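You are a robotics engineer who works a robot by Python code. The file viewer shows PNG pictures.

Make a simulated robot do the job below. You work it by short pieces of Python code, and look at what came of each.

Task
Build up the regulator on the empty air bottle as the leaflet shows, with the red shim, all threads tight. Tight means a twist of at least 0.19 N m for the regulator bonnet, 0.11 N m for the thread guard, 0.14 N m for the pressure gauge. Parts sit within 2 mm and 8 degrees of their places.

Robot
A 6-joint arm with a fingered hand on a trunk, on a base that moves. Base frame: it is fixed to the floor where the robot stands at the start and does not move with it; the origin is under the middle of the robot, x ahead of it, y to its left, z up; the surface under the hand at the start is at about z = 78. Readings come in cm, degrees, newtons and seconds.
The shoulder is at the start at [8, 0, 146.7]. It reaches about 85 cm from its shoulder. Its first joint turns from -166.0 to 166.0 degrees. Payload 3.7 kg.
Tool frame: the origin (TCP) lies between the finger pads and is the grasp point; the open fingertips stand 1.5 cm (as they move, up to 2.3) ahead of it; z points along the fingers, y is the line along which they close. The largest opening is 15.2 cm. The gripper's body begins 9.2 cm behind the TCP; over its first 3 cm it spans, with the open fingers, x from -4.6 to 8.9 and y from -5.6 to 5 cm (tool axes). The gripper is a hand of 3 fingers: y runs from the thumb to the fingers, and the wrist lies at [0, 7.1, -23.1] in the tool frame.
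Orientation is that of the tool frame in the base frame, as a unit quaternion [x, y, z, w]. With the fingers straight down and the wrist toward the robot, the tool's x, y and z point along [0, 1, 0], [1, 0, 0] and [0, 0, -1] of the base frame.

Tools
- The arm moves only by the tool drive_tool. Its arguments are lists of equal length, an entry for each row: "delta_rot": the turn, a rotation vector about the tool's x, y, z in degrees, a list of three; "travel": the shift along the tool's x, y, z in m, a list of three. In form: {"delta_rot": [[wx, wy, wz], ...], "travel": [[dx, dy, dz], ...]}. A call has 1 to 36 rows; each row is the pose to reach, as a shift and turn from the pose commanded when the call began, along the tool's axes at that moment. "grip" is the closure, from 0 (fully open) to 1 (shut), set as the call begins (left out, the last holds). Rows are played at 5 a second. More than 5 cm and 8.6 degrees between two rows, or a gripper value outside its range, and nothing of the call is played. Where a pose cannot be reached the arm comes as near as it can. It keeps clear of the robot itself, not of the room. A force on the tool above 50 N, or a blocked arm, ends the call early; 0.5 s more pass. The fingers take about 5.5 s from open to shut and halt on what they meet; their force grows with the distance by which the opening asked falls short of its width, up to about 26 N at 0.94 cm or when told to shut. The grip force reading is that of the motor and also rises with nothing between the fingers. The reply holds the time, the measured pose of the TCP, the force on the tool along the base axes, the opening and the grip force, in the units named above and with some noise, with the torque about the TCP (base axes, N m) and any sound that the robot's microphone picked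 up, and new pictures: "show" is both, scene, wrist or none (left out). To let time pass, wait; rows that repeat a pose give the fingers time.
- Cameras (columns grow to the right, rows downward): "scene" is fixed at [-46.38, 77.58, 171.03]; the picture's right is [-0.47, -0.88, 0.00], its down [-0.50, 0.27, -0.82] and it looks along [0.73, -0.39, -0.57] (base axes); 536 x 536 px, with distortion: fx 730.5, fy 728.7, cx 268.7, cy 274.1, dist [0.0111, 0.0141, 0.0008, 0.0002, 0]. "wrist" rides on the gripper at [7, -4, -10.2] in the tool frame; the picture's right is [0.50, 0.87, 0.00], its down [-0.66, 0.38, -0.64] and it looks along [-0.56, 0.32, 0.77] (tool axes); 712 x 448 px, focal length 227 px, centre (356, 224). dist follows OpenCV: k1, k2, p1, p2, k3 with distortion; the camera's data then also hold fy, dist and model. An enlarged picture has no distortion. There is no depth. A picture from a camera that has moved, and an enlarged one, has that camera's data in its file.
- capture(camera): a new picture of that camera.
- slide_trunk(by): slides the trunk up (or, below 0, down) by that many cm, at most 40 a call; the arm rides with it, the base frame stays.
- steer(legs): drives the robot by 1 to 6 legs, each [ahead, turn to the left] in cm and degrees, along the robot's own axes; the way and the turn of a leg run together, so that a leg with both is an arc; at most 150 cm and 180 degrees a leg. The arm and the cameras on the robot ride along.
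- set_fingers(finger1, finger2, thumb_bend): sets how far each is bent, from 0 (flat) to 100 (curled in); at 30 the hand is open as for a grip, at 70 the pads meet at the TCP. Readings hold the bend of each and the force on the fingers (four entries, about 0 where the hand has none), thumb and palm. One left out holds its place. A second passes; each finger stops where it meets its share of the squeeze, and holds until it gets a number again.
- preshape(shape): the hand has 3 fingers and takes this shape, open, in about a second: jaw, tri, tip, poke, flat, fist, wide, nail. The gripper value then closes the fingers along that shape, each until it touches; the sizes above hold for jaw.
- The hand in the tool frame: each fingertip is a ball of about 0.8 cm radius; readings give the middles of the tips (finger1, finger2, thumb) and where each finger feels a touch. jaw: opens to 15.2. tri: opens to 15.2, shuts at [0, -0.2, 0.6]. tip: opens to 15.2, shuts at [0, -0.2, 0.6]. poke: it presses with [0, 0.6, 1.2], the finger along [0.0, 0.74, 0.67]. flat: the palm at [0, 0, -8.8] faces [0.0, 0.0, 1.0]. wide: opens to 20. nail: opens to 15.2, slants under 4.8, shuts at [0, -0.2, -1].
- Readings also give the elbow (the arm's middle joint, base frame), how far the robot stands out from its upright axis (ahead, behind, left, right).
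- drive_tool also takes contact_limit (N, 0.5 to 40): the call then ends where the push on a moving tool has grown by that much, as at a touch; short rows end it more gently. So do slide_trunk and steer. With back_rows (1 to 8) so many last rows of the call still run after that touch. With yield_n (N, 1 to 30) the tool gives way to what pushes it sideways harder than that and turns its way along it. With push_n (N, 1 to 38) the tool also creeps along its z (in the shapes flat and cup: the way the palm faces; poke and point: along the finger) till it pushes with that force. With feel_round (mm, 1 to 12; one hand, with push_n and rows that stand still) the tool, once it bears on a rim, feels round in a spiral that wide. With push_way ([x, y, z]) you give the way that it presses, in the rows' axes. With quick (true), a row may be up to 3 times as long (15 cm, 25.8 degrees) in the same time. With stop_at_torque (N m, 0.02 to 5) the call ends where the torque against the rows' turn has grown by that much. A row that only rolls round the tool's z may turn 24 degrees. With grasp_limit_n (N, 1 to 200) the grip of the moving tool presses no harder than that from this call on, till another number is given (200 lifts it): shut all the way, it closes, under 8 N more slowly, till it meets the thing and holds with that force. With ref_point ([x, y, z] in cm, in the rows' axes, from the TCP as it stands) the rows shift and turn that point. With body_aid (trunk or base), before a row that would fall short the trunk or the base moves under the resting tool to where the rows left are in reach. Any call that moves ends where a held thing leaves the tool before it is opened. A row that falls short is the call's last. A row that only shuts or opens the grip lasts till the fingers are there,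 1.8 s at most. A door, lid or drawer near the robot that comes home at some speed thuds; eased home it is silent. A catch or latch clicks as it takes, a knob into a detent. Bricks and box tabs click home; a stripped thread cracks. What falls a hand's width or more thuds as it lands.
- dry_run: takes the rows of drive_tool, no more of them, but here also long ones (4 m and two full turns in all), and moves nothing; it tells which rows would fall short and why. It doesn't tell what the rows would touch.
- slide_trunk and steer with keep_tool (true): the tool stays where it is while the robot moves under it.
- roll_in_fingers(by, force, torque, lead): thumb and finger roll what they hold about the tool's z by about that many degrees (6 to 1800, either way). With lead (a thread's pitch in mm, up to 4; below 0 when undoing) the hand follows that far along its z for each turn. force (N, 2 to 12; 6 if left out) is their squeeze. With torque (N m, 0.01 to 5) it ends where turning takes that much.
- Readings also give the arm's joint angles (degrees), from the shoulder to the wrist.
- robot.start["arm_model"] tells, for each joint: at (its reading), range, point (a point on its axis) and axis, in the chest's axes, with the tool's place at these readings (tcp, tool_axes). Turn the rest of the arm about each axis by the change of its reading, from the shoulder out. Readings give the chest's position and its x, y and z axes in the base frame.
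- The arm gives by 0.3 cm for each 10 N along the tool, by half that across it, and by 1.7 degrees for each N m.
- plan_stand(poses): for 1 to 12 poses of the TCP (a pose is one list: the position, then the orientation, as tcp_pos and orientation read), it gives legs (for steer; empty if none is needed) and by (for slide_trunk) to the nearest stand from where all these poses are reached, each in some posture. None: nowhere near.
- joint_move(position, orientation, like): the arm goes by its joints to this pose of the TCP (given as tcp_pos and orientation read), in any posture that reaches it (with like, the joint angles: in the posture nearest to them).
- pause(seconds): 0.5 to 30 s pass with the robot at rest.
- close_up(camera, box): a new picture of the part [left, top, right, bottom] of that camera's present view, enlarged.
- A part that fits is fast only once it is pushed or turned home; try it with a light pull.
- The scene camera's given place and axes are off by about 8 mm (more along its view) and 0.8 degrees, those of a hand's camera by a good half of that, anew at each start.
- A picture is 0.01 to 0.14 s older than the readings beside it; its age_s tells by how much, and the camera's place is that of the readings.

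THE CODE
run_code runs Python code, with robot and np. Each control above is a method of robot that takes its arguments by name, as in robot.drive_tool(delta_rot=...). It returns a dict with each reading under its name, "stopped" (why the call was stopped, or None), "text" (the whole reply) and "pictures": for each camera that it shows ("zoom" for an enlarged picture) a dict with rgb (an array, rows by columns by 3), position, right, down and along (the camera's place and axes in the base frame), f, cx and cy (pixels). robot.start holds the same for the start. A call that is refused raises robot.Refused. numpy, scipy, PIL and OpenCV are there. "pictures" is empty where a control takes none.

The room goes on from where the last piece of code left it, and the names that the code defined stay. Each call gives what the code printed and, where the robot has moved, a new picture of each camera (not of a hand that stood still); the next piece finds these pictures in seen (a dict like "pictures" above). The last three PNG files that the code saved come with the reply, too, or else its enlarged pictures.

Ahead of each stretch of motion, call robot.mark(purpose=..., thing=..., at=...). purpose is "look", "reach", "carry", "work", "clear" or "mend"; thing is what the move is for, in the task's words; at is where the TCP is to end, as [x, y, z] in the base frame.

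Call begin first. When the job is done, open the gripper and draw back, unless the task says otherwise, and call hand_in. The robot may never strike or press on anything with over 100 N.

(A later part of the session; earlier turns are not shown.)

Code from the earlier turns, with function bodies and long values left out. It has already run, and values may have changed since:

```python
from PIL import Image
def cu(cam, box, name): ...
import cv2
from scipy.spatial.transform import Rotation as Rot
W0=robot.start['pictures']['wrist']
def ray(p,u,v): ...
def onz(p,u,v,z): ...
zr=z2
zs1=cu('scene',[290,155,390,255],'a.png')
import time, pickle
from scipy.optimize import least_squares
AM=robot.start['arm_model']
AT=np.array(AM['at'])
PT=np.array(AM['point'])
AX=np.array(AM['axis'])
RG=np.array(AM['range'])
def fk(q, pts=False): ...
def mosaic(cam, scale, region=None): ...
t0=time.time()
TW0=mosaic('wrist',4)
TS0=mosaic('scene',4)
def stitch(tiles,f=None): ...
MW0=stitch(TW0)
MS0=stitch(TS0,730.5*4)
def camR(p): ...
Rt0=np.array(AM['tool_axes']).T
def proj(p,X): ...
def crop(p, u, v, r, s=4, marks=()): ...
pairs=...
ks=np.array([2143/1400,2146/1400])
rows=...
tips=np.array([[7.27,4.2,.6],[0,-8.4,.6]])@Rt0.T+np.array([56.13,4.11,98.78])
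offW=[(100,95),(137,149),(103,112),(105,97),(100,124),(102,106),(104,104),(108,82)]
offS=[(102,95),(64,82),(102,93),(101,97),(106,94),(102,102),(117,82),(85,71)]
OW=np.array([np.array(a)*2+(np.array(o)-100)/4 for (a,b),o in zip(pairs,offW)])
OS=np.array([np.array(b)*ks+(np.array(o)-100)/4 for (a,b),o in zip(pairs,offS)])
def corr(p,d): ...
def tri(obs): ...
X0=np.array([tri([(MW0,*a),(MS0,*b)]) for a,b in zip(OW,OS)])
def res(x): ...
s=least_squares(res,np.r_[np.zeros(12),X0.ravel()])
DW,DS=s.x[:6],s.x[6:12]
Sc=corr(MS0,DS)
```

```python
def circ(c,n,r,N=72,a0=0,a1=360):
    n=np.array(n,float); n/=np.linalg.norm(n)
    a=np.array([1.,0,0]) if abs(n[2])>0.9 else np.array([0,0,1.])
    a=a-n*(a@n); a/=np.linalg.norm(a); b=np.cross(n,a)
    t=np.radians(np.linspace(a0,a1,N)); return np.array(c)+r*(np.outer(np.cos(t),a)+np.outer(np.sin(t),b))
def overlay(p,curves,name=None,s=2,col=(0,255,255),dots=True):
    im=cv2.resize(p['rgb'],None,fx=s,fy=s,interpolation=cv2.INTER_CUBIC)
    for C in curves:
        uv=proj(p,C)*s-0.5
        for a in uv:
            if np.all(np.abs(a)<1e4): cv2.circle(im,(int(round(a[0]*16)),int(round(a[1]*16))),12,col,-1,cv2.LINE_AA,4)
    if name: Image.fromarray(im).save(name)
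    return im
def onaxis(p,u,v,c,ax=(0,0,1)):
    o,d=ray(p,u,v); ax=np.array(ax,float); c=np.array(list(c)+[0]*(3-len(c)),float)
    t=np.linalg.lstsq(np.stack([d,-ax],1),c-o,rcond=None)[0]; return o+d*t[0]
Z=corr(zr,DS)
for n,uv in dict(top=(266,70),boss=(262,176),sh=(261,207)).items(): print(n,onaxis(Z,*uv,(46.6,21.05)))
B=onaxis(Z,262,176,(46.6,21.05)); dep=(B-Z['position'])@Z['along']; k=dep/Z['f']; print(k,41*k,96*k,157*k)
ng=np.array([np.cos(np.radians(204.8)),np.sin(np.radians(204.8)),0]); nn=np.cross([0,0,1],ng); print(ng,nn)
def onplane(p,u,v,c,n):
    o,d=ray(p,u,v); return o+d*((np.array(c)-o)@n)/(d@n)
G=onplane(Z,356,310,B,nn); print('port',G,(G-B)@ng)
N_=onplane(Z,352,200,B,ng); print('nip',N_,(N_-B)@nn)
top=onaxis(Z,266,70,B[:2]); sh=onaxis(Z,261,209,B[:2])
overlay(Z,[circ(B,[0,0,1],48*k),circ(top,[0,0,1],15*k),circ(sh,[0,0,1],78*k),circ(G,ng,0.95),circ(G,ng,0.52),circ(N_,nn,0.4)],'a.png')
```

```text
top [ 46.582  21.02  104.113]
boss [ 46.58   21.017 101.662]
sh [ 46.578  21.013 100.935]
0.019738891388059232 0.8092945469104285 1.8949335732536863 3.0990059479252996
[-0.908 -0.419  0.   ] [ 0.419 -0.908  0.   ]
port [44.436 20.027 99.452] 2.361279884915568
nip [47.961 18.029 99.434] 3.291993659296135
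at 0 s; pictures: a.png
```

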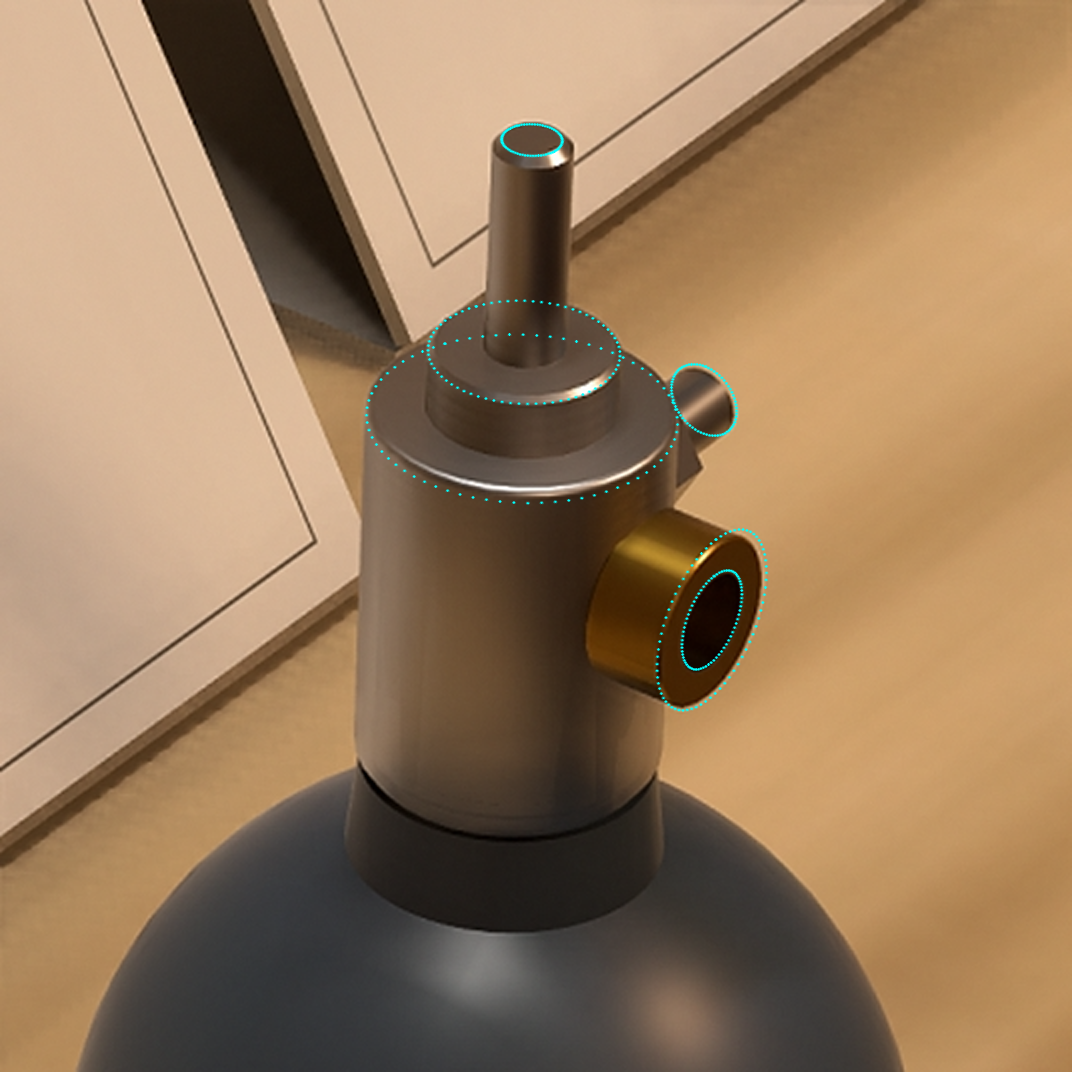

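```python
SH=np.array([7.99,0,0.01]); WR=Rt0.T@(PT[5]-np.array(AM['tcp']))
L1=np.linalg.norm(PT[3]-SH); L2=np.linalg.norm(PT[5]-PT[3])
def pitch(v): return np.degrees(np.arctan2(v[2],np.hypot(v[0],v[1])))
P1,P2,P5=pitch(PT[3]-SH),pitch(PT[5]-PT[3]),pitch(AX[4])
A7=Rt0.T@AX[6]
wrap=lambda a:(a+180)%360-180
def ik(p,R,base=(0,0,0),h=146.7):
    Rb=Rot.from_euler('z',base[2],degrees=True).as_matrix()
    p=Rb.T@(np.array(p,float)-[base[0],base[1],h]); R=Rb.T@R
    w=p+R@WR-SH; d=np.linalg.norm(w)
    if d>L1+L2: return []
    az=np.arctan2(w[1],w[0]); 
    a1=np.degrees(np.arccos(np.clip((L1**2+d*d-L2**2)/(2*L1*d),-1,1))); a2=np.degrees(np.arccos(np.clip((L2**2+d*d-L1**2)/(2*L2*d),-1,1)))
    p1=pitch(w)-a1; p2=pitch(w)+a2
    q2=AT[1]+p1-P1; q4=AT[3]+(p2-p1)-(P2-P1); p5=np.radians(p2+P5-P2)
    e=np.array([np.cos(az)*np.cos(p5),np.sin(az)*np.cos(p5),np.sin(p5)]); s=np.array([np.sin(az),-np.cos(az),0]); u=np.cross(s,e)
    a7=R@A7; out=[]
    for sg in (-1,1):
        q6=sg*np.degrees(np.arccos(np.clip(a7@e,-1,1)))
        a6=sg*np.cross(e,a7); a6/=np.linalg.norm(a6)+1e-12
        q5=np.degrees(np.arctan2(np.cross(s,a6)@e,s@a6))
        q7=np.degrees(np.arctan2(np.cross(a6,-R[:,0])@a7,a6@(-R[:,0])))
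        q=np.array([-np.degrees(az),q2,0,q4,q5,q6,q7]); out.append(q)
    return out
def margin(q):
    m=np.minimum(q-RG[:,0],RG[:,1]-q); m[2]=99; return m.min()
print(ik([56.13,4.11,98.78],Rt0),AT)
def Rdown(yaw): # yaw = heading of tool y
    return Rot.from_euler('z',yaw,degrees=True).as_matrix()@np.array([[0,1,0],[1,0,0],[0,0,-1.]])
def Rhor(zdir,roll): # roll 0: tool y up ; + = right-handed about tool z
    z=np.array(zdir,float); z/=np.linalg.norm(z); y=np.array([0,0,1.]); y=y-z*(y@z); y/=np.linalg.norm(y); x=np.cross(y,z)
    return np.stack([x,y,z],1)@Rot.from_euler('z',roll,degrees=True).as_matrix()
def pose(p,R): return list(map(float,p))+list(map(float,Rot.from_matrix(R).as_quat()))
T=dict(red=(37.3,53.6,80.7),spring=(35.2,47.4,80.5),piston=(29,49.7,80.5),bonnet=(57.9,61,81.5),guard=(43.9,59.4,79.6),gauge=(31.2,44.9,82),ycap=(51.1,0,79.8),top=(46.6,21,103),over=(46.6,21,110))
Bc=np.array([46.58,21.02,99.44])
def scan(base,h):
    print('base',base,'h',h, ' angles -180..165 step 15')
    for n,p in list(T.items())+[('G',Bc+ng*4),('Gpre',Bc+ng*8),('N',Bc+nn*4),('Npre',Bc+nn*8)]:
        s=''
        for a in range(-180,180,15):
            R=Rhor(-ng,a) if n[0]=='G' else Rhor(-nn,a) if n[0]=='N' else Rdown(a)
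            qs=ik(p,R,base,h); ok=[margin(q)>3 for q in qs] or [0,0]
            s+=('|' if a%90==0 else '')+'.ab#'[ok[0]+2*ok[1]]
        print('%7s'%n,s)
scan((0,0,0),135); scan((0,20,45),135); scan((0,30,20),135)
for nm,ps in dict(parts=[pose(T[k],Rdown(-100)) for k in T],G=[pose(Bc+ng*d,Rhor(-ng,a)) for d in (4,8) for a in (-90,0,90)],N=[pose(Bc+nn*d,Rhor(-nn,a)) for d in (4,8) for a in (-90,)]).items():
    print(nm,robot.plan_stand(poses=ps)['text'])
```

```text
[array([  -4.257,   58.53 ,    0.   ,   16.74 ,    3.022, -115.167,    4.546]), array([  -4.257,   58.53 ,    0.   ,   16.74 , -176.978,  115.167, -175.454])] [  -4.26   58.53    0.     16.74    3.03 -115.17    4.55]
base (0, 0, 0) h 135  angles -180..165 step 15
    red |......|......|......|......
 spring |aaaa.a|aaa...|......|......
 piston |aaa#.a|aaaa..|......|......
 bonnet |......|......|......|......
  guard |......|......|......|......
  gauge |aaaa.a|aaaaaa|......|....aa
   ycap |.aaaaa|aaa...|....aa|aaaaaa
    top |a..aaa|......|......|.....a
   over |......|......|......|......
      G |.aaaaa|aaaaaa|aaaaaa|aaaaa.
   Gpre |.aaaaa|aaaaaa|aaaaaa|aaaaa.
      N |....aa|..aaaa|a.....|......
   Npre |.....a|a.aaaa|a.....|......
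base (0, 20, 45) h 135  angles -180..165 step 15
    red |aaa.aa|aaaaa.|......|..aaaa
 spring |aa.aaa|aaaa..|......|..aaaa
 piston |aaa.aa|aaaa..|......|...aaa
 bonnet |......|......|......|......
  guard |aaa.aa|aaa...|......|...aaa
  gauge |aa..aa|aaa...|......|...aaa
   ycap |aaaa..|......|.....a|aaaa.a
    top |.a....|......|......|....a.
   over |......|......|......|......
      G |aaa###|b###aa|aaaa..|..aaaa
   Gpre |aaaa##|b##aaa|aaa...|....aa
      N |......|......|......|......
   Npre |......|......|......|......
base (0, 30, 20) h 135  angles -180..165 step 15
    red |aa.aaa|aaaa..|......|..aaaa
 spring |aa.aaa|aaa...|......|..aaaa
 piston |aaa.aa|aaa...|......|...aaa
 bonnet |#a.a#.|......|......|......
  guard |aa.aaa|aaaaaa|a....a|aaaaaa
  gauge |aa.aaa|aa....|......|..aaaa
   ycap |aa....|......|......|aa#aa#
    top |......|......|......|...a..
   over |......|......|......|......
      G |aaaa##|b#aaaa|aa....|....aa
   Gpre |aaaaaa|baaaaa|a.....|.....a
      N |......|......|......|......
   Npre |......|......|......|......
parts legs: None
by: None
G legs: [[-7.5, 0.0]]
by: -10.0
N legs: [[7.5, 0.0]]
by: -20.0
at 0 s; pictures: scene, wrist
```

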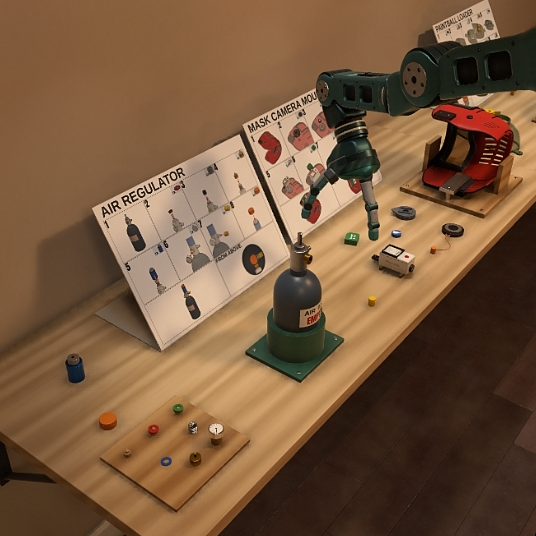

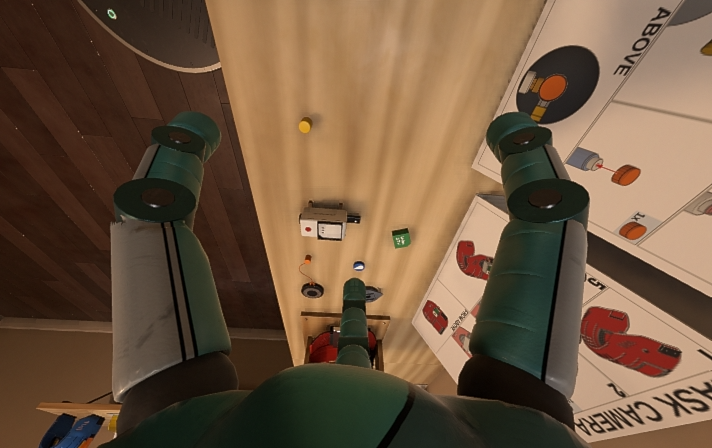

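```python
from scipy.spatial.transform import Slerp
from scipy.interpolate import PchipInterpolator
RCT=Rt0.T@camR(W0)   # camera axes in tool
RCT=Rot.from_euler('z',60,degrees=True).as_matrix()@Rot.from_euler('x',-40.04,degrees=True).as_matrix(); print(RCT)
CAMP=np.array([7.02,-4.05,-10.2])
def toolpose(p):
    R=camR(p)@RCT.T; return np.array(p['position'])-R@CAMP,R
def now():
    return toolpose(robot.capture(camera='wrist')['pictures']['wrist'])
def rel(p0,R0,poses):
    dr=[Rot.from_matrix(R0.T@R).as_rotvec(degrees=True).tolist() for p,R in poses]
    tr=[(R0.T@(np.array(p)-p0)/100).tolist() for p,R in poses]
    return dict(delta_rot=dr,travel=tr)
def path(p0,R0,wps,v=3.5,w=7.0,nmin=2):
    P=np.array([p0]+[x[0] for x in wps],float); Rs=Rot.from_matrix(np.array([R0]+[x[1] for x in wps]))
    seg=np.array([max(np.linalg.norm(P[i+1]-P[i])/v,np.degrees((Rs[i].inv()*Rs[i+1]).magnitude())/w,1e-3) for i in range(len(P)-1)])
    s=np.r_[0,np.cumsum(seg)]; f=PchipInterpolator(s,P); sl=Slerp(s,Rs)
    n=max(nmin,int(np.ceil(s[-1]))+2)
    wts=np.minimum(1,np.minimum(np.arange(1,n+1),np.arange(n,0,-1))/3.); t=np.clip(np.cumsum(wts)/wts.sum()*s[-1],0,s[-1])
    return [(f(x),sl(x).as_matrix()) for x in t]
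def brief(r):
    print({k:(np.round(r[k],3).tolist() if not isinstance(r[k],(str,type(None),dict)) else r[k]) for k in ('stopped','t','tcp_pos','force','ft_torque','width','grip_force','joint angles') if k in r})
def yawof(R): return np.degrees(np.arctan2(R[1,1],R[0,1]))
def go(wps,v=3.5,w=7.0,hold=0,nmin=2,quiet=False,**kw):
    p0,R0=now(); ps=path(p0,R0,wps,v,w,nmin); ps+= [ps[-1]]*hold
    r=robot.drive_tool(**rel(p0,R0,ps),**kw)
    p,R=now()
    if quiet: brief(r)
    else: print(r['text'])
    print('now',p,'err',p-np.array(wps[-1][0]),'rot err',Rot.from_matrix(R@wps[-1][1].T).as_rotvec(degrees=True))
    return r
def check(ps,base,h):
    for p,R in ps:
        qs=ik(p,R,base,h)
        print(np.round(p,1), 'none' if not qs else (qs[0].round(0), round(margin(qs[0]),1)))
BA=(6.3,11.9,62)
scan(BA,146.7); scan(BA,141); scan(BA,120)
p0,R0=now(); print(p0,R0)
ps=path(p0,R0,[((55.5,-3,102.5),Rdown(52)),((49.8,-8.5,110.3),Rdown(104))])
check(ps,(0,0,0),146.7)
print(robot.dry_run(**rel(p0,R0,ps))['text'])
```

```text
[[ 0.5   -0.663 -0.557]
 [ 0.866  0.383  0.322]
 [ 0.    -0.643  0.766]]
base (6.3, 11.9, 62) h 146.7  angles -180..165 step 15
    red |a##aa#|#aa...|......|.....a
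 spring |a##.a#|aaaaaa|......|.aaaaa
 piston |aa#a.#|#aaaaa|aaa...|aaaaaa
 bonnet |......|......|......|......
  guard |......|......|......|......
  gauge |aa#.a#|aaaaaa|aaaaaa|aaaaaa
   ycap |###...|......|......|.###aa
    top |.aaaaa|......|......|..aaaa
   over |..aa..|......|......|....aa
      G |aaaa.b|bb####|aaaaaa|a...aa
   Gpre |aaaaa#|#####a|aaaaa.|......
      N |......|......|......|......
   Npre |......|......|......|......
base (6.3, 11.9, 62) h 141  angles -180..165 step 15
    red |aa#.aa|aaaaaa|......|..aaaa
 spring |aaa.aa|aaaaaa|a.....|aaaaaa
 piston |aaaa.a|aaaaaa|a.....|..aaaa
 bonnet |......|......|......|......
  guard |..#.a#|......|......|......
  gauge |aaa.aa|aaaaaa|......|..aaaa
   ycap |#aaaaa|......|....aa|aaa#.a
    top |..aa..|......|......|...aaa
   over |......|......|......|......
      G |aaaabb|b####a|aaaaaa|aaaaaa
   Gpre |aaaaa#|#b##aa|aaaa..|.....a
      N |......|......|......|......
   Npre |......|......|......|......
base (6.3, 11.9, 62) h 120  angles -180..165 step 15
    red |aaa..a|aaa...|......|.....a
 spring |aaa..a|aa....|......|......
 piston |aaaa.a|aa....|......|......
 bonnet |aaa.aa|......|......|......
  guard |aaa..a|aaaaa.|......|...aaa
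  gauge |.aa..a|a.....|......|......
   ycap |aaaa..|......|......|aaaa..
    top |......|......|......|......
   over |......|......|......|......
      G |a###..|......|.....a|aaaaaa
   Gpre |aa##..|......|......|.aaaaa
      N |...a..|aa....|......|......
   Npre |....a.|aa....|......|......
[56.097  4.113 98.781] [[-0.  1.  0.]
 [ 1.  0.  0.]
 [ 0.  0. -1.]]
[56.1  3.8 98.9] (array([  -4.,   57.,    0.,   20.,    1., -117.,    2.]), np.float64(-2.4))
[56.1  3.1 99.1] (array([  -4.,   56.,    0.,   24.,   -2., -119.,   -3.]), np.float64(-4.4))
[56.   2.1 99.4] (array([  -4.,   53.,    0.,   29.,   -8., -122.,  -12.]), np.float64(-7.2))
[56.   1.1 99.8] (array([  -4.,   51.,    0.,   35.,  -13., -124.,  -21.]), np.float64(-9.3))
[ 55.9   0.1 100.4] (array([  -4.,   49.,    0.,   40.,  -19., -126.,  -30.]), np.float64(-10.6))
[ 55.8  -0.8 100.9] (array([  -3.,   47.,    0.,   46.,  -24., -126.,  -40.]), np.float64(-11.1))
[ 55.7  -1.7 101.5] (array([  -3.,   45.,    0.,   51.,  -30., -126.,  -50.]), np.float64(-10.9))
[ 55.6  -2.6 102.2] (array([  -3.,   43.,    0.,   56.,  -34., -125.,  -59.]), np.float64(-10.0))
[ 55.4  -3.4 102.9] (array([  -3.,   41.,    0.,   62.,  -38., -123.,  -68.]), np.float64(-8.5))
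[ 55.   -4.2 103.6] (array([  -2.,   39.,    0.,   68.,  -41., -122.,  -78.]), np.float64(-6.9))
[ 54.5  -5.  104.5] (array([  -2.,   37.,    0.,   74.,  -43., -120.,  -87.]), np.float64(-5.3))
[ 53.7  -5.8 105.5] (array([  -1.,   35.,    0.,   81.,  -45., -119.,  -96.]), np.float64(-3.5))
[ 52.9  -6.5 106.6] (array([  -1.,   32.,    0.,   87.,  -46., -117., -105.]), np.float64(-1.8))
[ 51.9  -7.2 107.8] (array([   0.,   30.,    0.,   94.,  -45., -115., -114.]), np.float64(-0.3))
[ 50.9  -7.9 109. ] (array([   1.,   29.,    0.,  100.,  -44., -114., -122.]), np.float64(0.9))
[ 50.2  -8.3 109.9] (array([   2.,   28.,    0.,  104.,  -43., -113., -128.]), np.float64(1.5))
[ 49.8  -8.5 110.3] (array([   2.,   27.,    0.,  106.,  -42., -113., -131.]), np.float64(1.8))
would fall short: row 4, 5, 6, 7, 8, 9, 10, 11, 12, 13, 14, 15, 16, 17 (row 4: joint 3 at its end (1 is at the shoulder); short by 1.2 cm and 7.0 degrees; another posture of the arm reaches the last pose; with body_aid the robot looks for a place from which the rows are in reach)
fingertips at the last pose, as now bent (base frame): [[41.7, -6.2, 109.7], [55.9, -2.7, 109.7], [51.9, -16.6, 109.7]]
at 0 s; pictures: scene, wrist
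```

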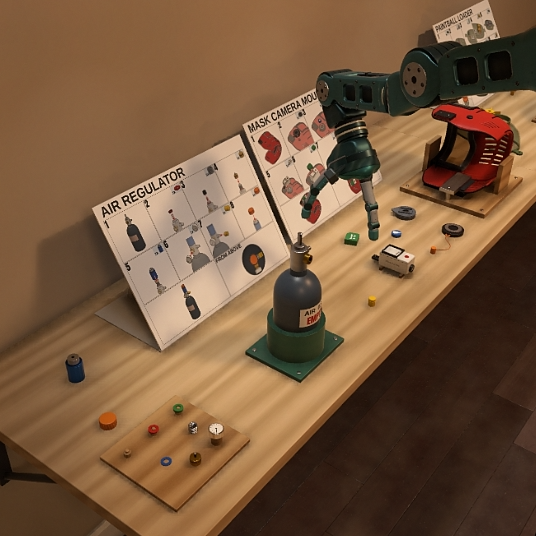

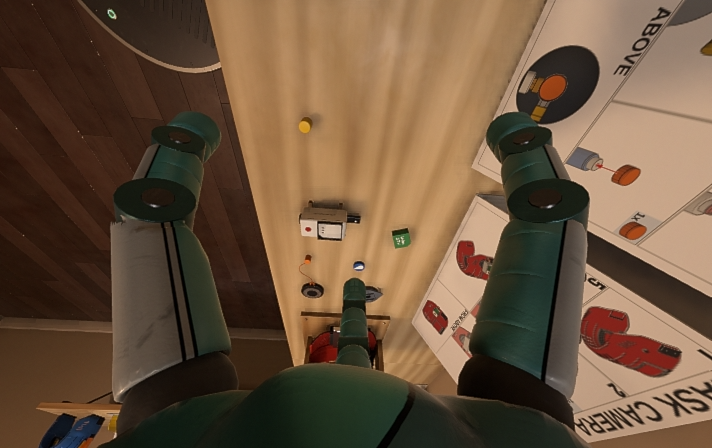

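```python
def fkw(q,base,h,pts=False):
    Rb=Rot.from_euler('z',base[2],degrees=True).as_matrix(); o=np.array([base[0],base[1],h])
    p,R,P=fk(q,True); U,_,Vt=np.linalg.svd(R); R=U@Vt
    return (Rb@p+o,Rb@R,P@Rb.T+o) if pts else (Rb@p+o,Rb@R)
def jwps(q0,q1,base,h,n=8):
    return [fkw(q0+(q1-q0)*t,base,h) for t in np.linspace(0,1,n+1)[1:]]
q1=ik((49.8,-8.5,110.3),Rdown(113))[0]; print(q1)
wps1=jwps(AT,q1,(0,0,0),146.7)
ps=path(p0,R0,wps1); check(ps[::2],(0,0,0),146.7)
print(robot.dry_run(**rel(p0,R0,ps))['text'])
def emul(plist,base,h,qn=AT,basen=(0,0,0),hn=146.7):
    # dry run of poses as they would be from another stand
    p0,R0=now(); qs=[ik(p,R,base,h)[0] for p,R in plist]
    ps=jwps(qn,qs[0],basen,hn,5)+[fkw(q,basen,hn) for q in qs[1:]]
    for q in qs: print('   ',q.round(0), fkw(q,base,h,True)[2][3].round(0))
    print(robot.dry_run(**rel(p0,R0,ps))['text'].split('\n')[0])
emul([((46.6,21,108),Rdown(150)),((46.6,21,102),Rdown(150))],BA,143)
emul([((46.6,21,110),Rdown(150)),((46.6,21,104),Rdown(170)),((46.6,21,104),Rdown(140)),((46.6,21,104),Rdown(110))],BA,147)
BB=(6.3-25*np.cos(np.radians(62)),11.9-25*np.sin(np.radians(62)),62)
emul([(Bc+ng*8,Rhor(-ng,-90))]+[(Bc+ng*4,Rhor(-ng,a)) for a in (-90,-45,0,45,90)],BB,135)
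emul([(Bc+nn*8,Rhor(-nn,-90)),(Bc+nn*3,Rhor(-nn,-90))],BB,115)
```

```text
[   2.922   25.765    0.     108.801  -37.887 -109.715 -137.107]
[56.6  4.2 98.8] (array([  -4.,   58.,    0.,   18.,    2., -115.,    2.]), np.float64(-0.2))
[58.7  4.3 99. ] (array([  -4.,   56.,    0.,   25.,   -1., -114.,   -9.]), np.float64(0.7))
[60.5  4.2 99.7] (array([  -3.,   52.,    0.,   34.,   -5., -114.,  -23.]), np.float64(1.3))
[ 61.3   3.9 100.7] (array([  -2.,   49.,    0.,   44.,  -10., -114.,  -38.]), np.float64(1.4))
[ 61.5   3.2 101.9] (array([  -1.,   45.,    0.,   54.,  -14., -113.,  -53.]), np.float64(2.0))
[ 60.8   2.  103.3] (array([  -1.,   42.,    0.,   64.,  -18., -112.,  -69.]), np.float64(2.7))
[ 59.2   0.3 104.7] (array([   0.,   38.,    0.,   75.,  -23., -112.,  -85.]), np.float64(3.3))
[ 56.8  -2.1 106.3] (array([   1.,   34.,    0.,   86.,  -28., -111., -102.]), np.float64(3.9))
[ 53.7  -5.1 108.1] (array([   2.,   30.,    0.,   97.,  -33., -110., -119.]), np.float64(4.6))
[ 50.5  -7.9 109.9] (array([   3.,   27.,    0.,  107.,  -37., -110., -134.]), np.float64(5.1))
every row is in reach
fingertips at the last pose, as now bent (base frame): [[41.5, -7.5, 109.7], [54.9, -1.8, 109.7], [53.1, -16.2, 109.7]]
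    [  52.   17.    0.  129.  -26. -111. -157.] [ 23.  21. 111.]
    [  52.   10.    0.  123.  -25.  -99. -151.] [ 19.  21. 110.]
would fall short: row 1, 2, 3, 4, 5, 6 (row 1: joint 3 at its end (1 is at the shoulder); short by 6.7 cm and 20.0 degrees; another posture of the arm reaches the last pose; with body_aid the robot looks for a place from which the rows are in reach)
    [  52.   14.    0.  127.  -26. -107. -155.] [ 22.  21. 115.]
    [  56.    6.    0.  123.  -10.  -90. -167.] [ 17.  20. 113.]
    [  50.    9.    0.  118.  -31.  -99. -141.] [ 19.  21. 114.]
    [  48.   14.    0.  111.  -44. -113. -118.] [ 22.  22. 115.]
would fall short: row 1, 2, 3, 4, 5, 6, 7, 8 (row 1: joint 3 at its end (1 is at the shoulder); short by 6.5 cm and 20.0 degrees; another posture of the arm reaches the last pose; with body_aid the robot looks for a place from which the rows are in reach)
    [ 16.  -9.   0. 104. -87. -61.  -5.] [ -3.  -4. 101.]
    [ 19.  -3.   0.  97. -87. -58.  -6.] [ -0.  -2. 101.]
    [ 23.  -3.   0. 109. -46. -61.  -2.] [ -0.  -2. 101.]
    [ 34.  -4.   0. 114.  -3. -60.   4.] [ -1.  -3. 101.]
    [ 44.  -4.   0. 110.  41. -56.   7.] [ -1.  -3. 101.]
    [ 49.  -4.   0.  99.  86. -52.   6.] [ -1.  -3. 101.]
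every row is in reach
    [  69.   52.    0.   51.   88.  -82. -166.] [27. -7. 97.]
    [  65.   46.    0.   64.   86.  -78. -160.] [25. -4. 94.]
would fall short: row 1, 2, 3, 4, 5, 6 (row 1: joint 3 at its end (1 is at the shoulder); short by 6.8 cm and 35.0 degrees; another posture of the arm reaches the last pose; with body_aid the robot looks for a place from which the rows are in reach)
at 0 s; pictures: scene, wrist
```

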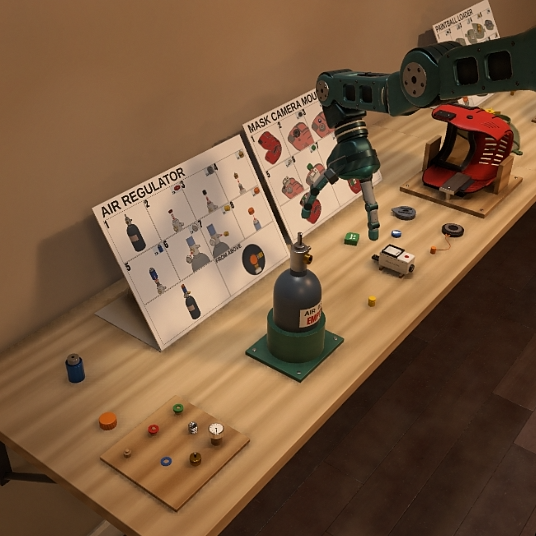

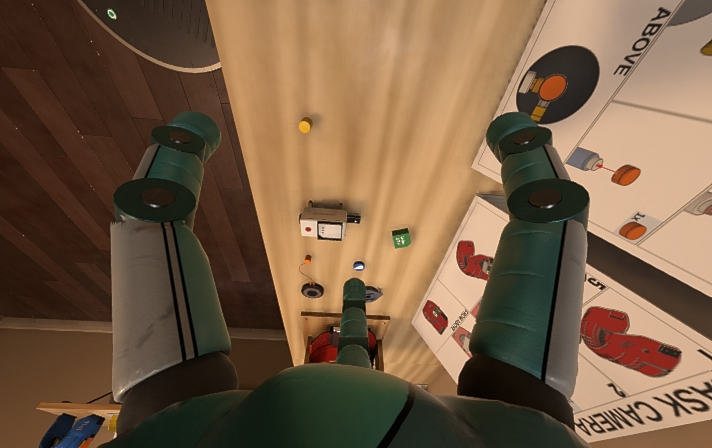

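```python
def emul(plist,base,h,qn=AT,basen=(0,0,0),hn=146.7,n=24):
    p0,R0=now(); qs=[ik(p,R,base,h)[0] for p,R in plist]
    ps=jwps(qn,qs[0],basen,hn,n)+[fkw(q,basen,hn) for q in qs[1:]]
    for q in qs: print('   ',q.round(0), fkw(q,base,h,True)[2][3].round(0))
    print(robot.dry_run(**rel(p0,R0,ps))['text'].split('\n')[0])
emul([((46.6,21,108),Rdown(150)),((46.6,21,102),Rdown(150))],BA,143)
emul([((46.6,21,110),Rdown(150)),((46.6,21,104),Rdown(170)),((46.6,21,104),Rdown(140)),((46.6,21,104),Rdown(110))],BA,147)
emul([(Bc+nn*8,Rhor(-nn,-90)),(Bc+nn*3,Rhor(-nn,-90))],BB,115)
emul([((37.3,53.6,88),Rdown(170)),((37.3,53.6,81),Rdown(170))],BA,143)
```

```text
[  52.   17.    0.  129.  -26. -111. -157.] [ 23.  21. 111.]
    [  52.   10.    0.  123.  -25.  -99. -151.] [ 19.  21. 110.]
every row is in reach
    [  52.   14.    0.  127.  -26. -107. -155.] [ 22.  21. 115.]
    [  56.    6.    0.  123.  -10.  -90. -167.] [ 17.  20. 113.]
    [  50.    9.    0.  118.  -31.  -99. -141.] [ 19.  21. 114.]
    [  48.   14.    0.  111.  -44. -113. -118.] [ 22.  22. 115.]
every row is in reach
    [  69.   52.    0.   51.   88.  -82. -166.] [27. -7. 97.]
    [  65.   46.    0.   64.   86.  -78. -160.] [25. -4. 94.]
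every row is in reach
    [   1.   20.    0.   76.  -38.  -82. -109.] [ 17.  32. 112.]
    [  1.  22.   0.  56. -41. -69. -97.] [ 18.  33. 113.]
every row is in reach
at 0 s; pictures: scene, wrist
```

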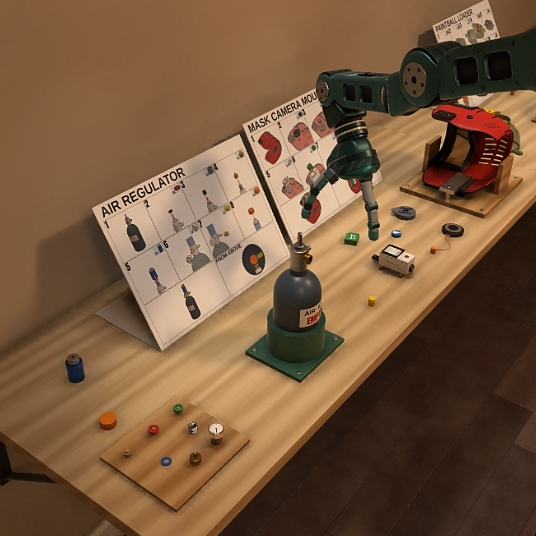

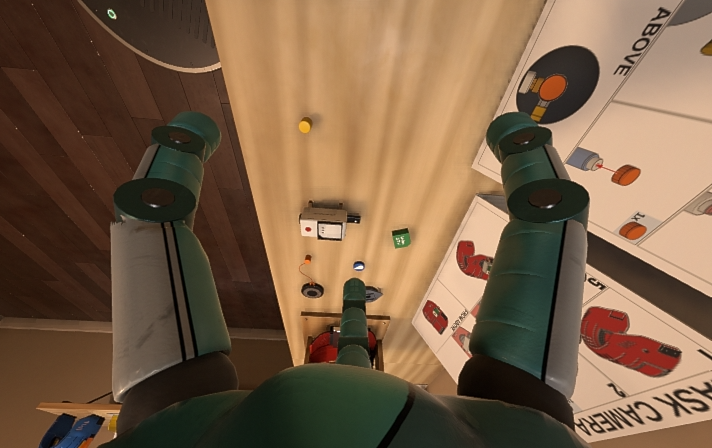

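```python
robot.mark(purpose='reach',thing='red shim',at=[37.3,53.6,80.8])
r=robot.preshape(shape='tip'); print(r['text'])
r=go(wps1,grip=0.6)
MW1=stitch(mosaic('wrist',4))
Image.fromarray(MW1['rgb']).resize((1424,896)).save('a.png')
print(toolpose(MW1))
```

```text
t: 0.9
tcp_pos: [56.26, 4.04, 98.73]
orientation: [0.707, 0.707, 0.0, 0.0]
force: [0.2, 0.4, -0.4]
ft_torque: [0.01, 0.0, -0.01]
width: 15.2
grip_force: 0.1
shape: tip
bend: [30.0, 30.0, 30.0]
finger forces: [0.0, 0.0, 0.0, 0.1, 0.0, 0.0]
fingertips: [[7.27, 4.19, 0.64], [-7.25, 4.12, 0.58], [-0.04, -8.41, 0.55]]
joint angles: [-4.3, 58.5, 0.0, 16.7, 3.0, -115.2, 4.5]
elbow: [38.71, 2.3, 131.84]
trunk travel left (down, up): [-82.7, 1.3]
robot x, y, heading: [0.13, 0.1, -0.3]
stands out: [68.5, 26.8, 30.4, 30.4]
chest position: [0.08, 0.04, 146.71]
chest axes: [[1.0, 0.0, -0.0001], [0.0, 1.0, 0.0], [0.0001, 0.0, 1.0]]
t: 5.4
tcp_pos: [49.81, -8.62, 110.46]
orientation: [-0.2, 0.98, -0.001, 0.0]
force: [-0.1, -0.2, 0.6]
ft_torque: [-0.01, -0.02, 0.0]
width: 6.05
grip_force: 0.1
shape: tip
bend: [54.0, 54.0, 54.0]
finger forces: [0.1, 0.1, 0.0, 0.0, 0.0, 0.0]
fingertips: [[3.33, 1.97, 0.62], [-3.28, 1.91, 0.64], [0.0, -3.98, 0.59]]
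joint angles: [2.9, 25.9, 0.0, 109.0, -38.0, -109.9, -137.4]
elbow: [25.83, -0.48, 117.36]
joints allow a turn about the tool's z of: [10.0, -40.0]
trunk travel left (down, up): [-82.7, 1.3]
robot x, y, heading: [0.13, 0.1, -0.3]
stands out: [55.1, 26.8, 30.4, 30.4]
chest position: [-0.0, 0.08, 146.51]
chest axes: [[1.0, 0.0, 0.0001], [0.0, 1.0, 0.0001], [-0.0001, -0.0001, 1.0]]
now [ 49.732  -8.425 110.434] err [-0.068  0.077  0.136] rot err [-0.038  0.013  0.141]
(array([ 49.732,  -8.425, 110.434]), array([[-0.92 , -0.393, -0.   ],
       [-0.393,  0.92 , -0.001],
       [ 0.   , -0.001, -1.   ]]))
at 5 s; pictures: scene, wrist, a.png
```

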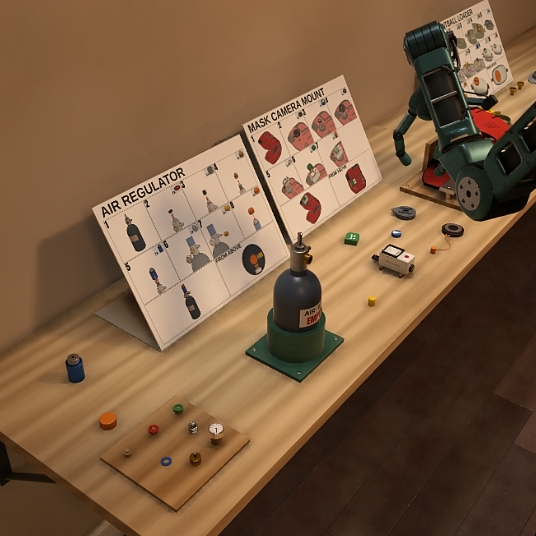

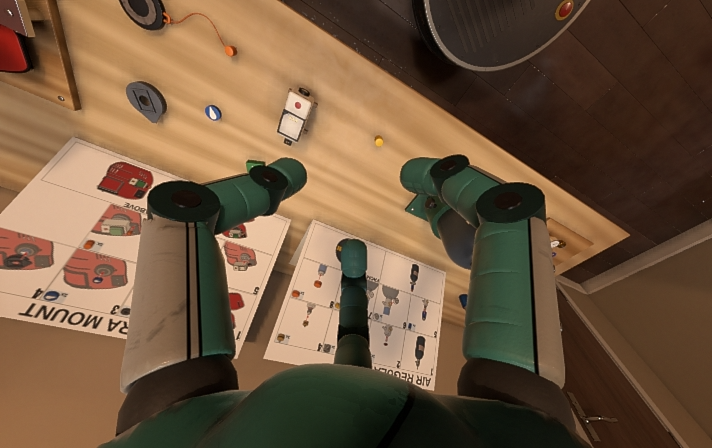

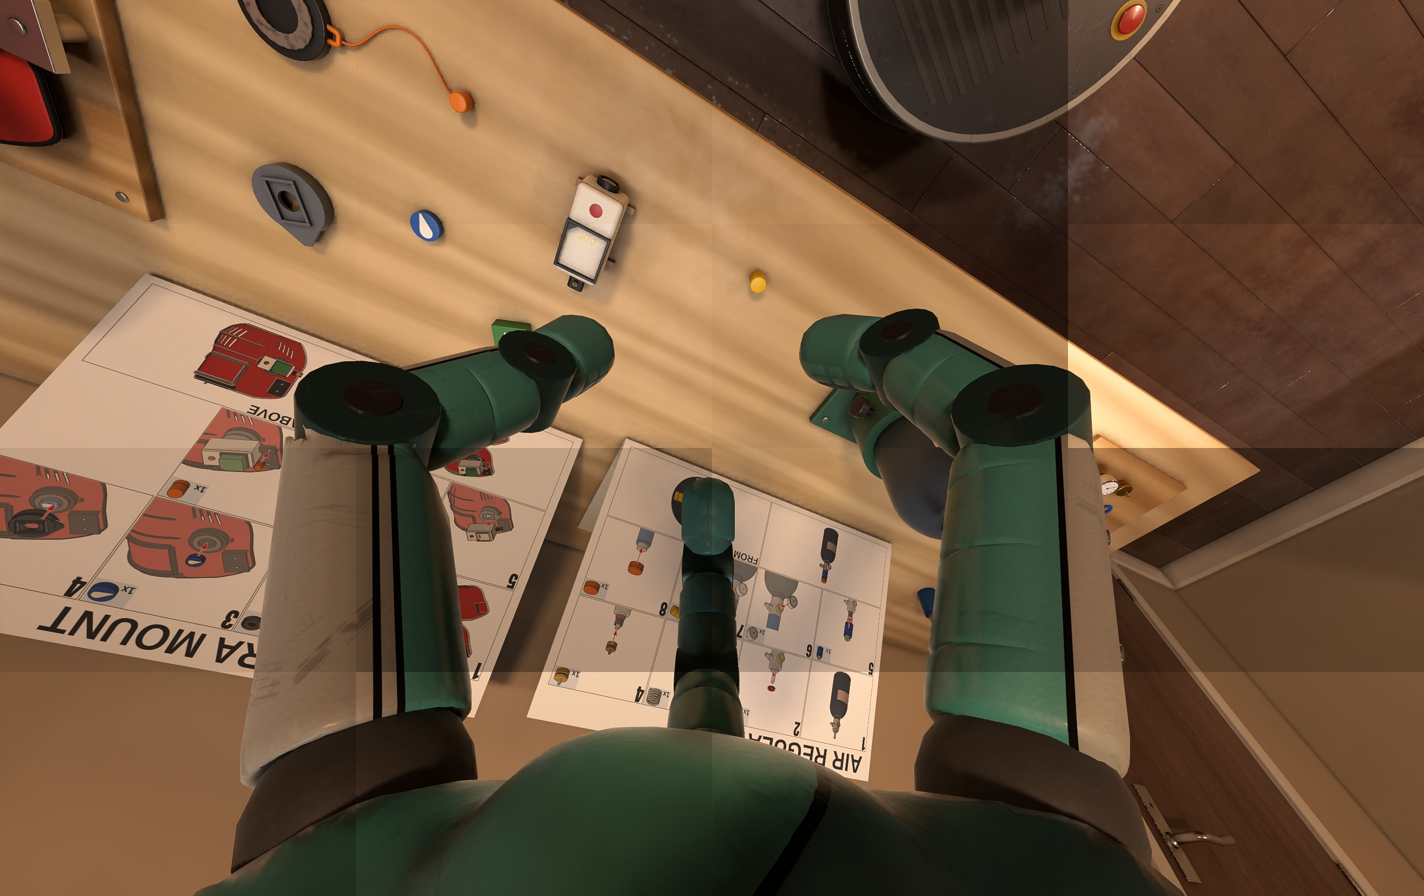

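```python
MS1=stitch(mosaic('scene',4,[134,0,536,268]),730.5*4)
r=robot.steer(legs=[[0,62],[13.5,0]]); print(r['text'])
MW2=stitch(mosaic('wrist',4))
Image.fromarray(MW2['rgb']).resize((1424,896)).save('a.png')
print(toolpose(MW2))
```

```text
t: 9.9
tcp_pos: [36.91, 52.54, 110.22]
orientation: [-0.68, 0.734, -0.001, -0.002]
force: [-1.1, -0.3, -0.7]
ft_torque: [0.01, 0.0, 0.02]
width: 6.05
grip_force: 0.0
shape: tip
bend: [54.0, 54.0, 54.0]
finger forces: [0.1, 0.1, 0.1, 0.0, 0.1, 0.0]
fingertips: [[3.33, 1.97, 0.62], [-3.28, 1.91, 0.64], [0.0, -3.98, 0.59]]
joint angles: [2.8, 26.0, 0.0, 108.9, -38.0, -110.0, -137.3]
elbow: [19.35, 34.62, 117.36]
trunk travel left (down, up): [-82.6, 1.4]
robot x, y, heading: [6.58, 11.96, 62.7]
stands out: [55.4, 26.8, 30.4, 30.4]
chest position: [6.33, 12.25, 146.6]
chest axes: [[0.4609, 0.8875, -0.002], [-0.8875, 0.4609, 0.0001], [0.001, 0.0017, 1.0]]
(array([ 36.763,  52.564, 110.341]), array([[-0.078, -0.997, -0.001],
       [-0.997,  0.078, -0.002],
       [ 0.002,  0.001, -1.   ]]))
at 10 s; pictures: scene, wrist, a.png
```

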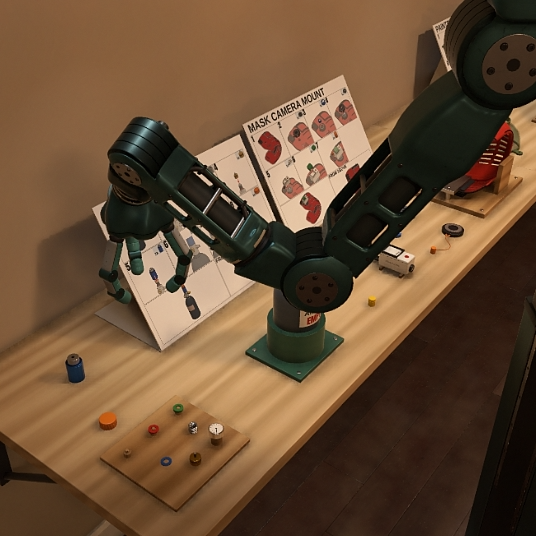

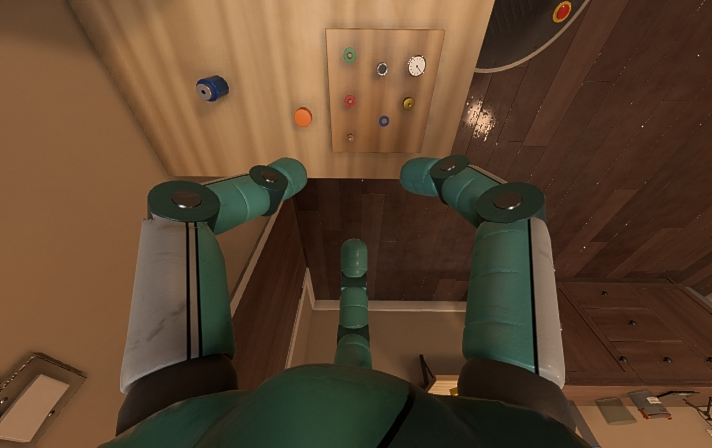

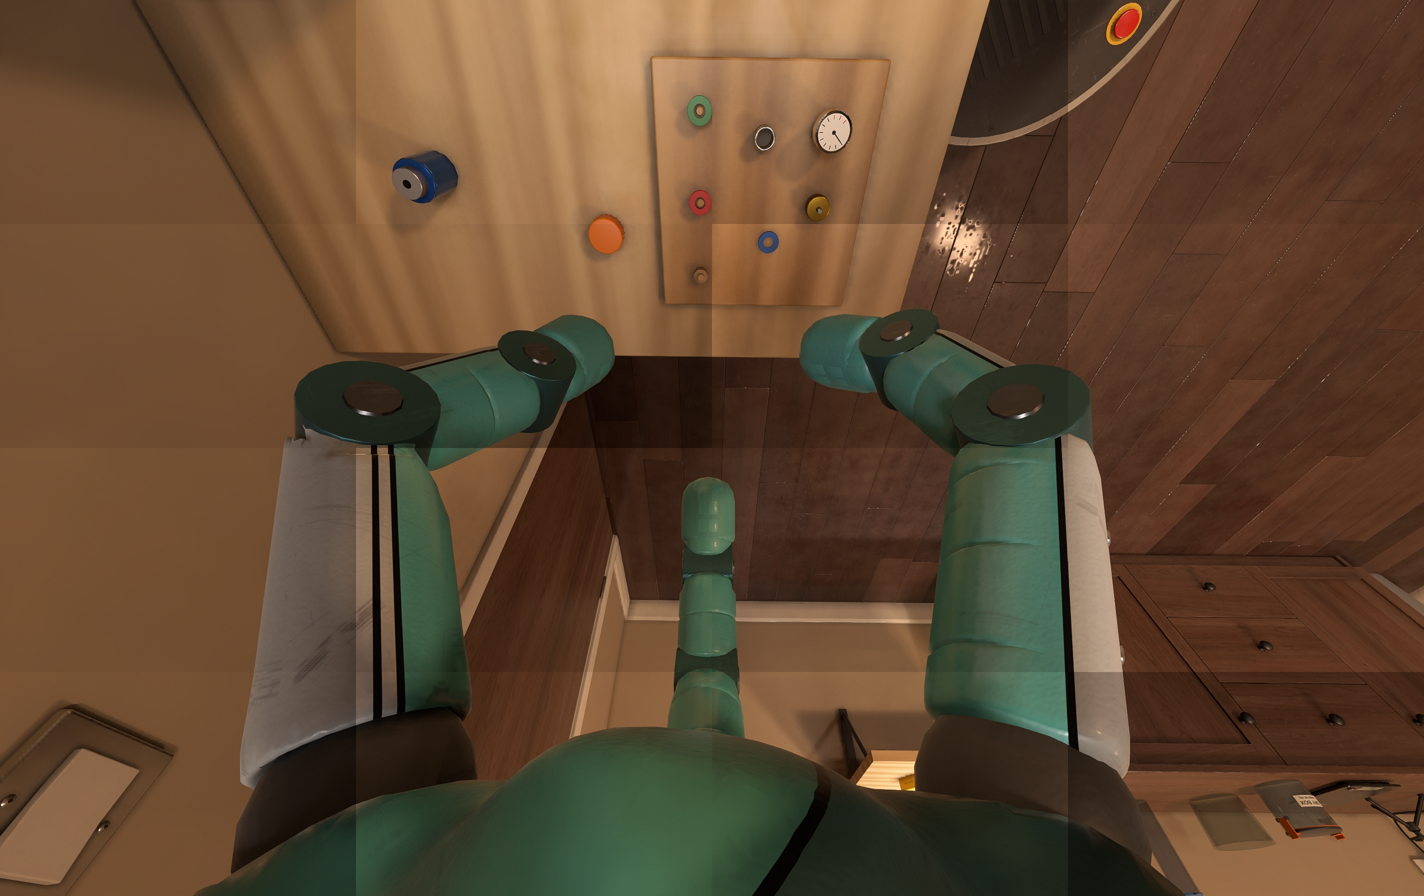

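```python
V={'W0':MW0,'W1':MW1,'W2':MW2,'S0':MS0}
names=['l1br','l2br','ycap','redbtn','plug','ms1','ms2','l1mid']
OBS=[]
for n,a,b in zip(names,OW,OS): OBS+= [('W0',n,*a),('S0',n,*b)]
def sheet(items,r=25,s=4,cols=8,name='a.png'):
    ims=[]
    for vn,n,u,v in items:
        im=crop(V[vn],u,v,r,s); cv2.putText(im,vn+' '+n,(2,12),0,0.45,(255,255,255),1); ims.append(im)
    while len(ims)%cols: ims.append(np.zeros_like(ims[0]))
    Image.fromarray(np.vstack([np.hstack(ims[i:i+cols]) for i in range(0,len(ims),cols)])).save(name)
cand=[('W1',n,u*2,v*2) for n,(u,v) in dict(l1br=(630,446),l2br=(155,283),ycap=(758,284),redbtn=(596,211),plug=(459,102),ms2=(122,196),s3=(825,420),l1bl=(886,546)).items()]
cand+=[('W2',n,u*2,v*2) for n,(u,v) in dict(bonh=(406,184),guard=(605,235),green=(699,110),red=(700,202),blue=(768,242),gauge=(834,133),pin=(820,211),peg=(700,276)).items()]
cand+=[('S0',n,u*ks[0],v*ks[1]) for n,(u,v) in dict(bonh=(191,933),guard=(281,1093),green=(465,1066),red=(400,1119),blue=(433,1204),gauge=(564,1120),pin=(510,1184),peg=(332,1176),s1=(664,913),s2=(781,973),s3=(876,884),l1bl=(425,902)).items()]
sheet(cand)
```

```text
at 10 s; pictures: a.png
```

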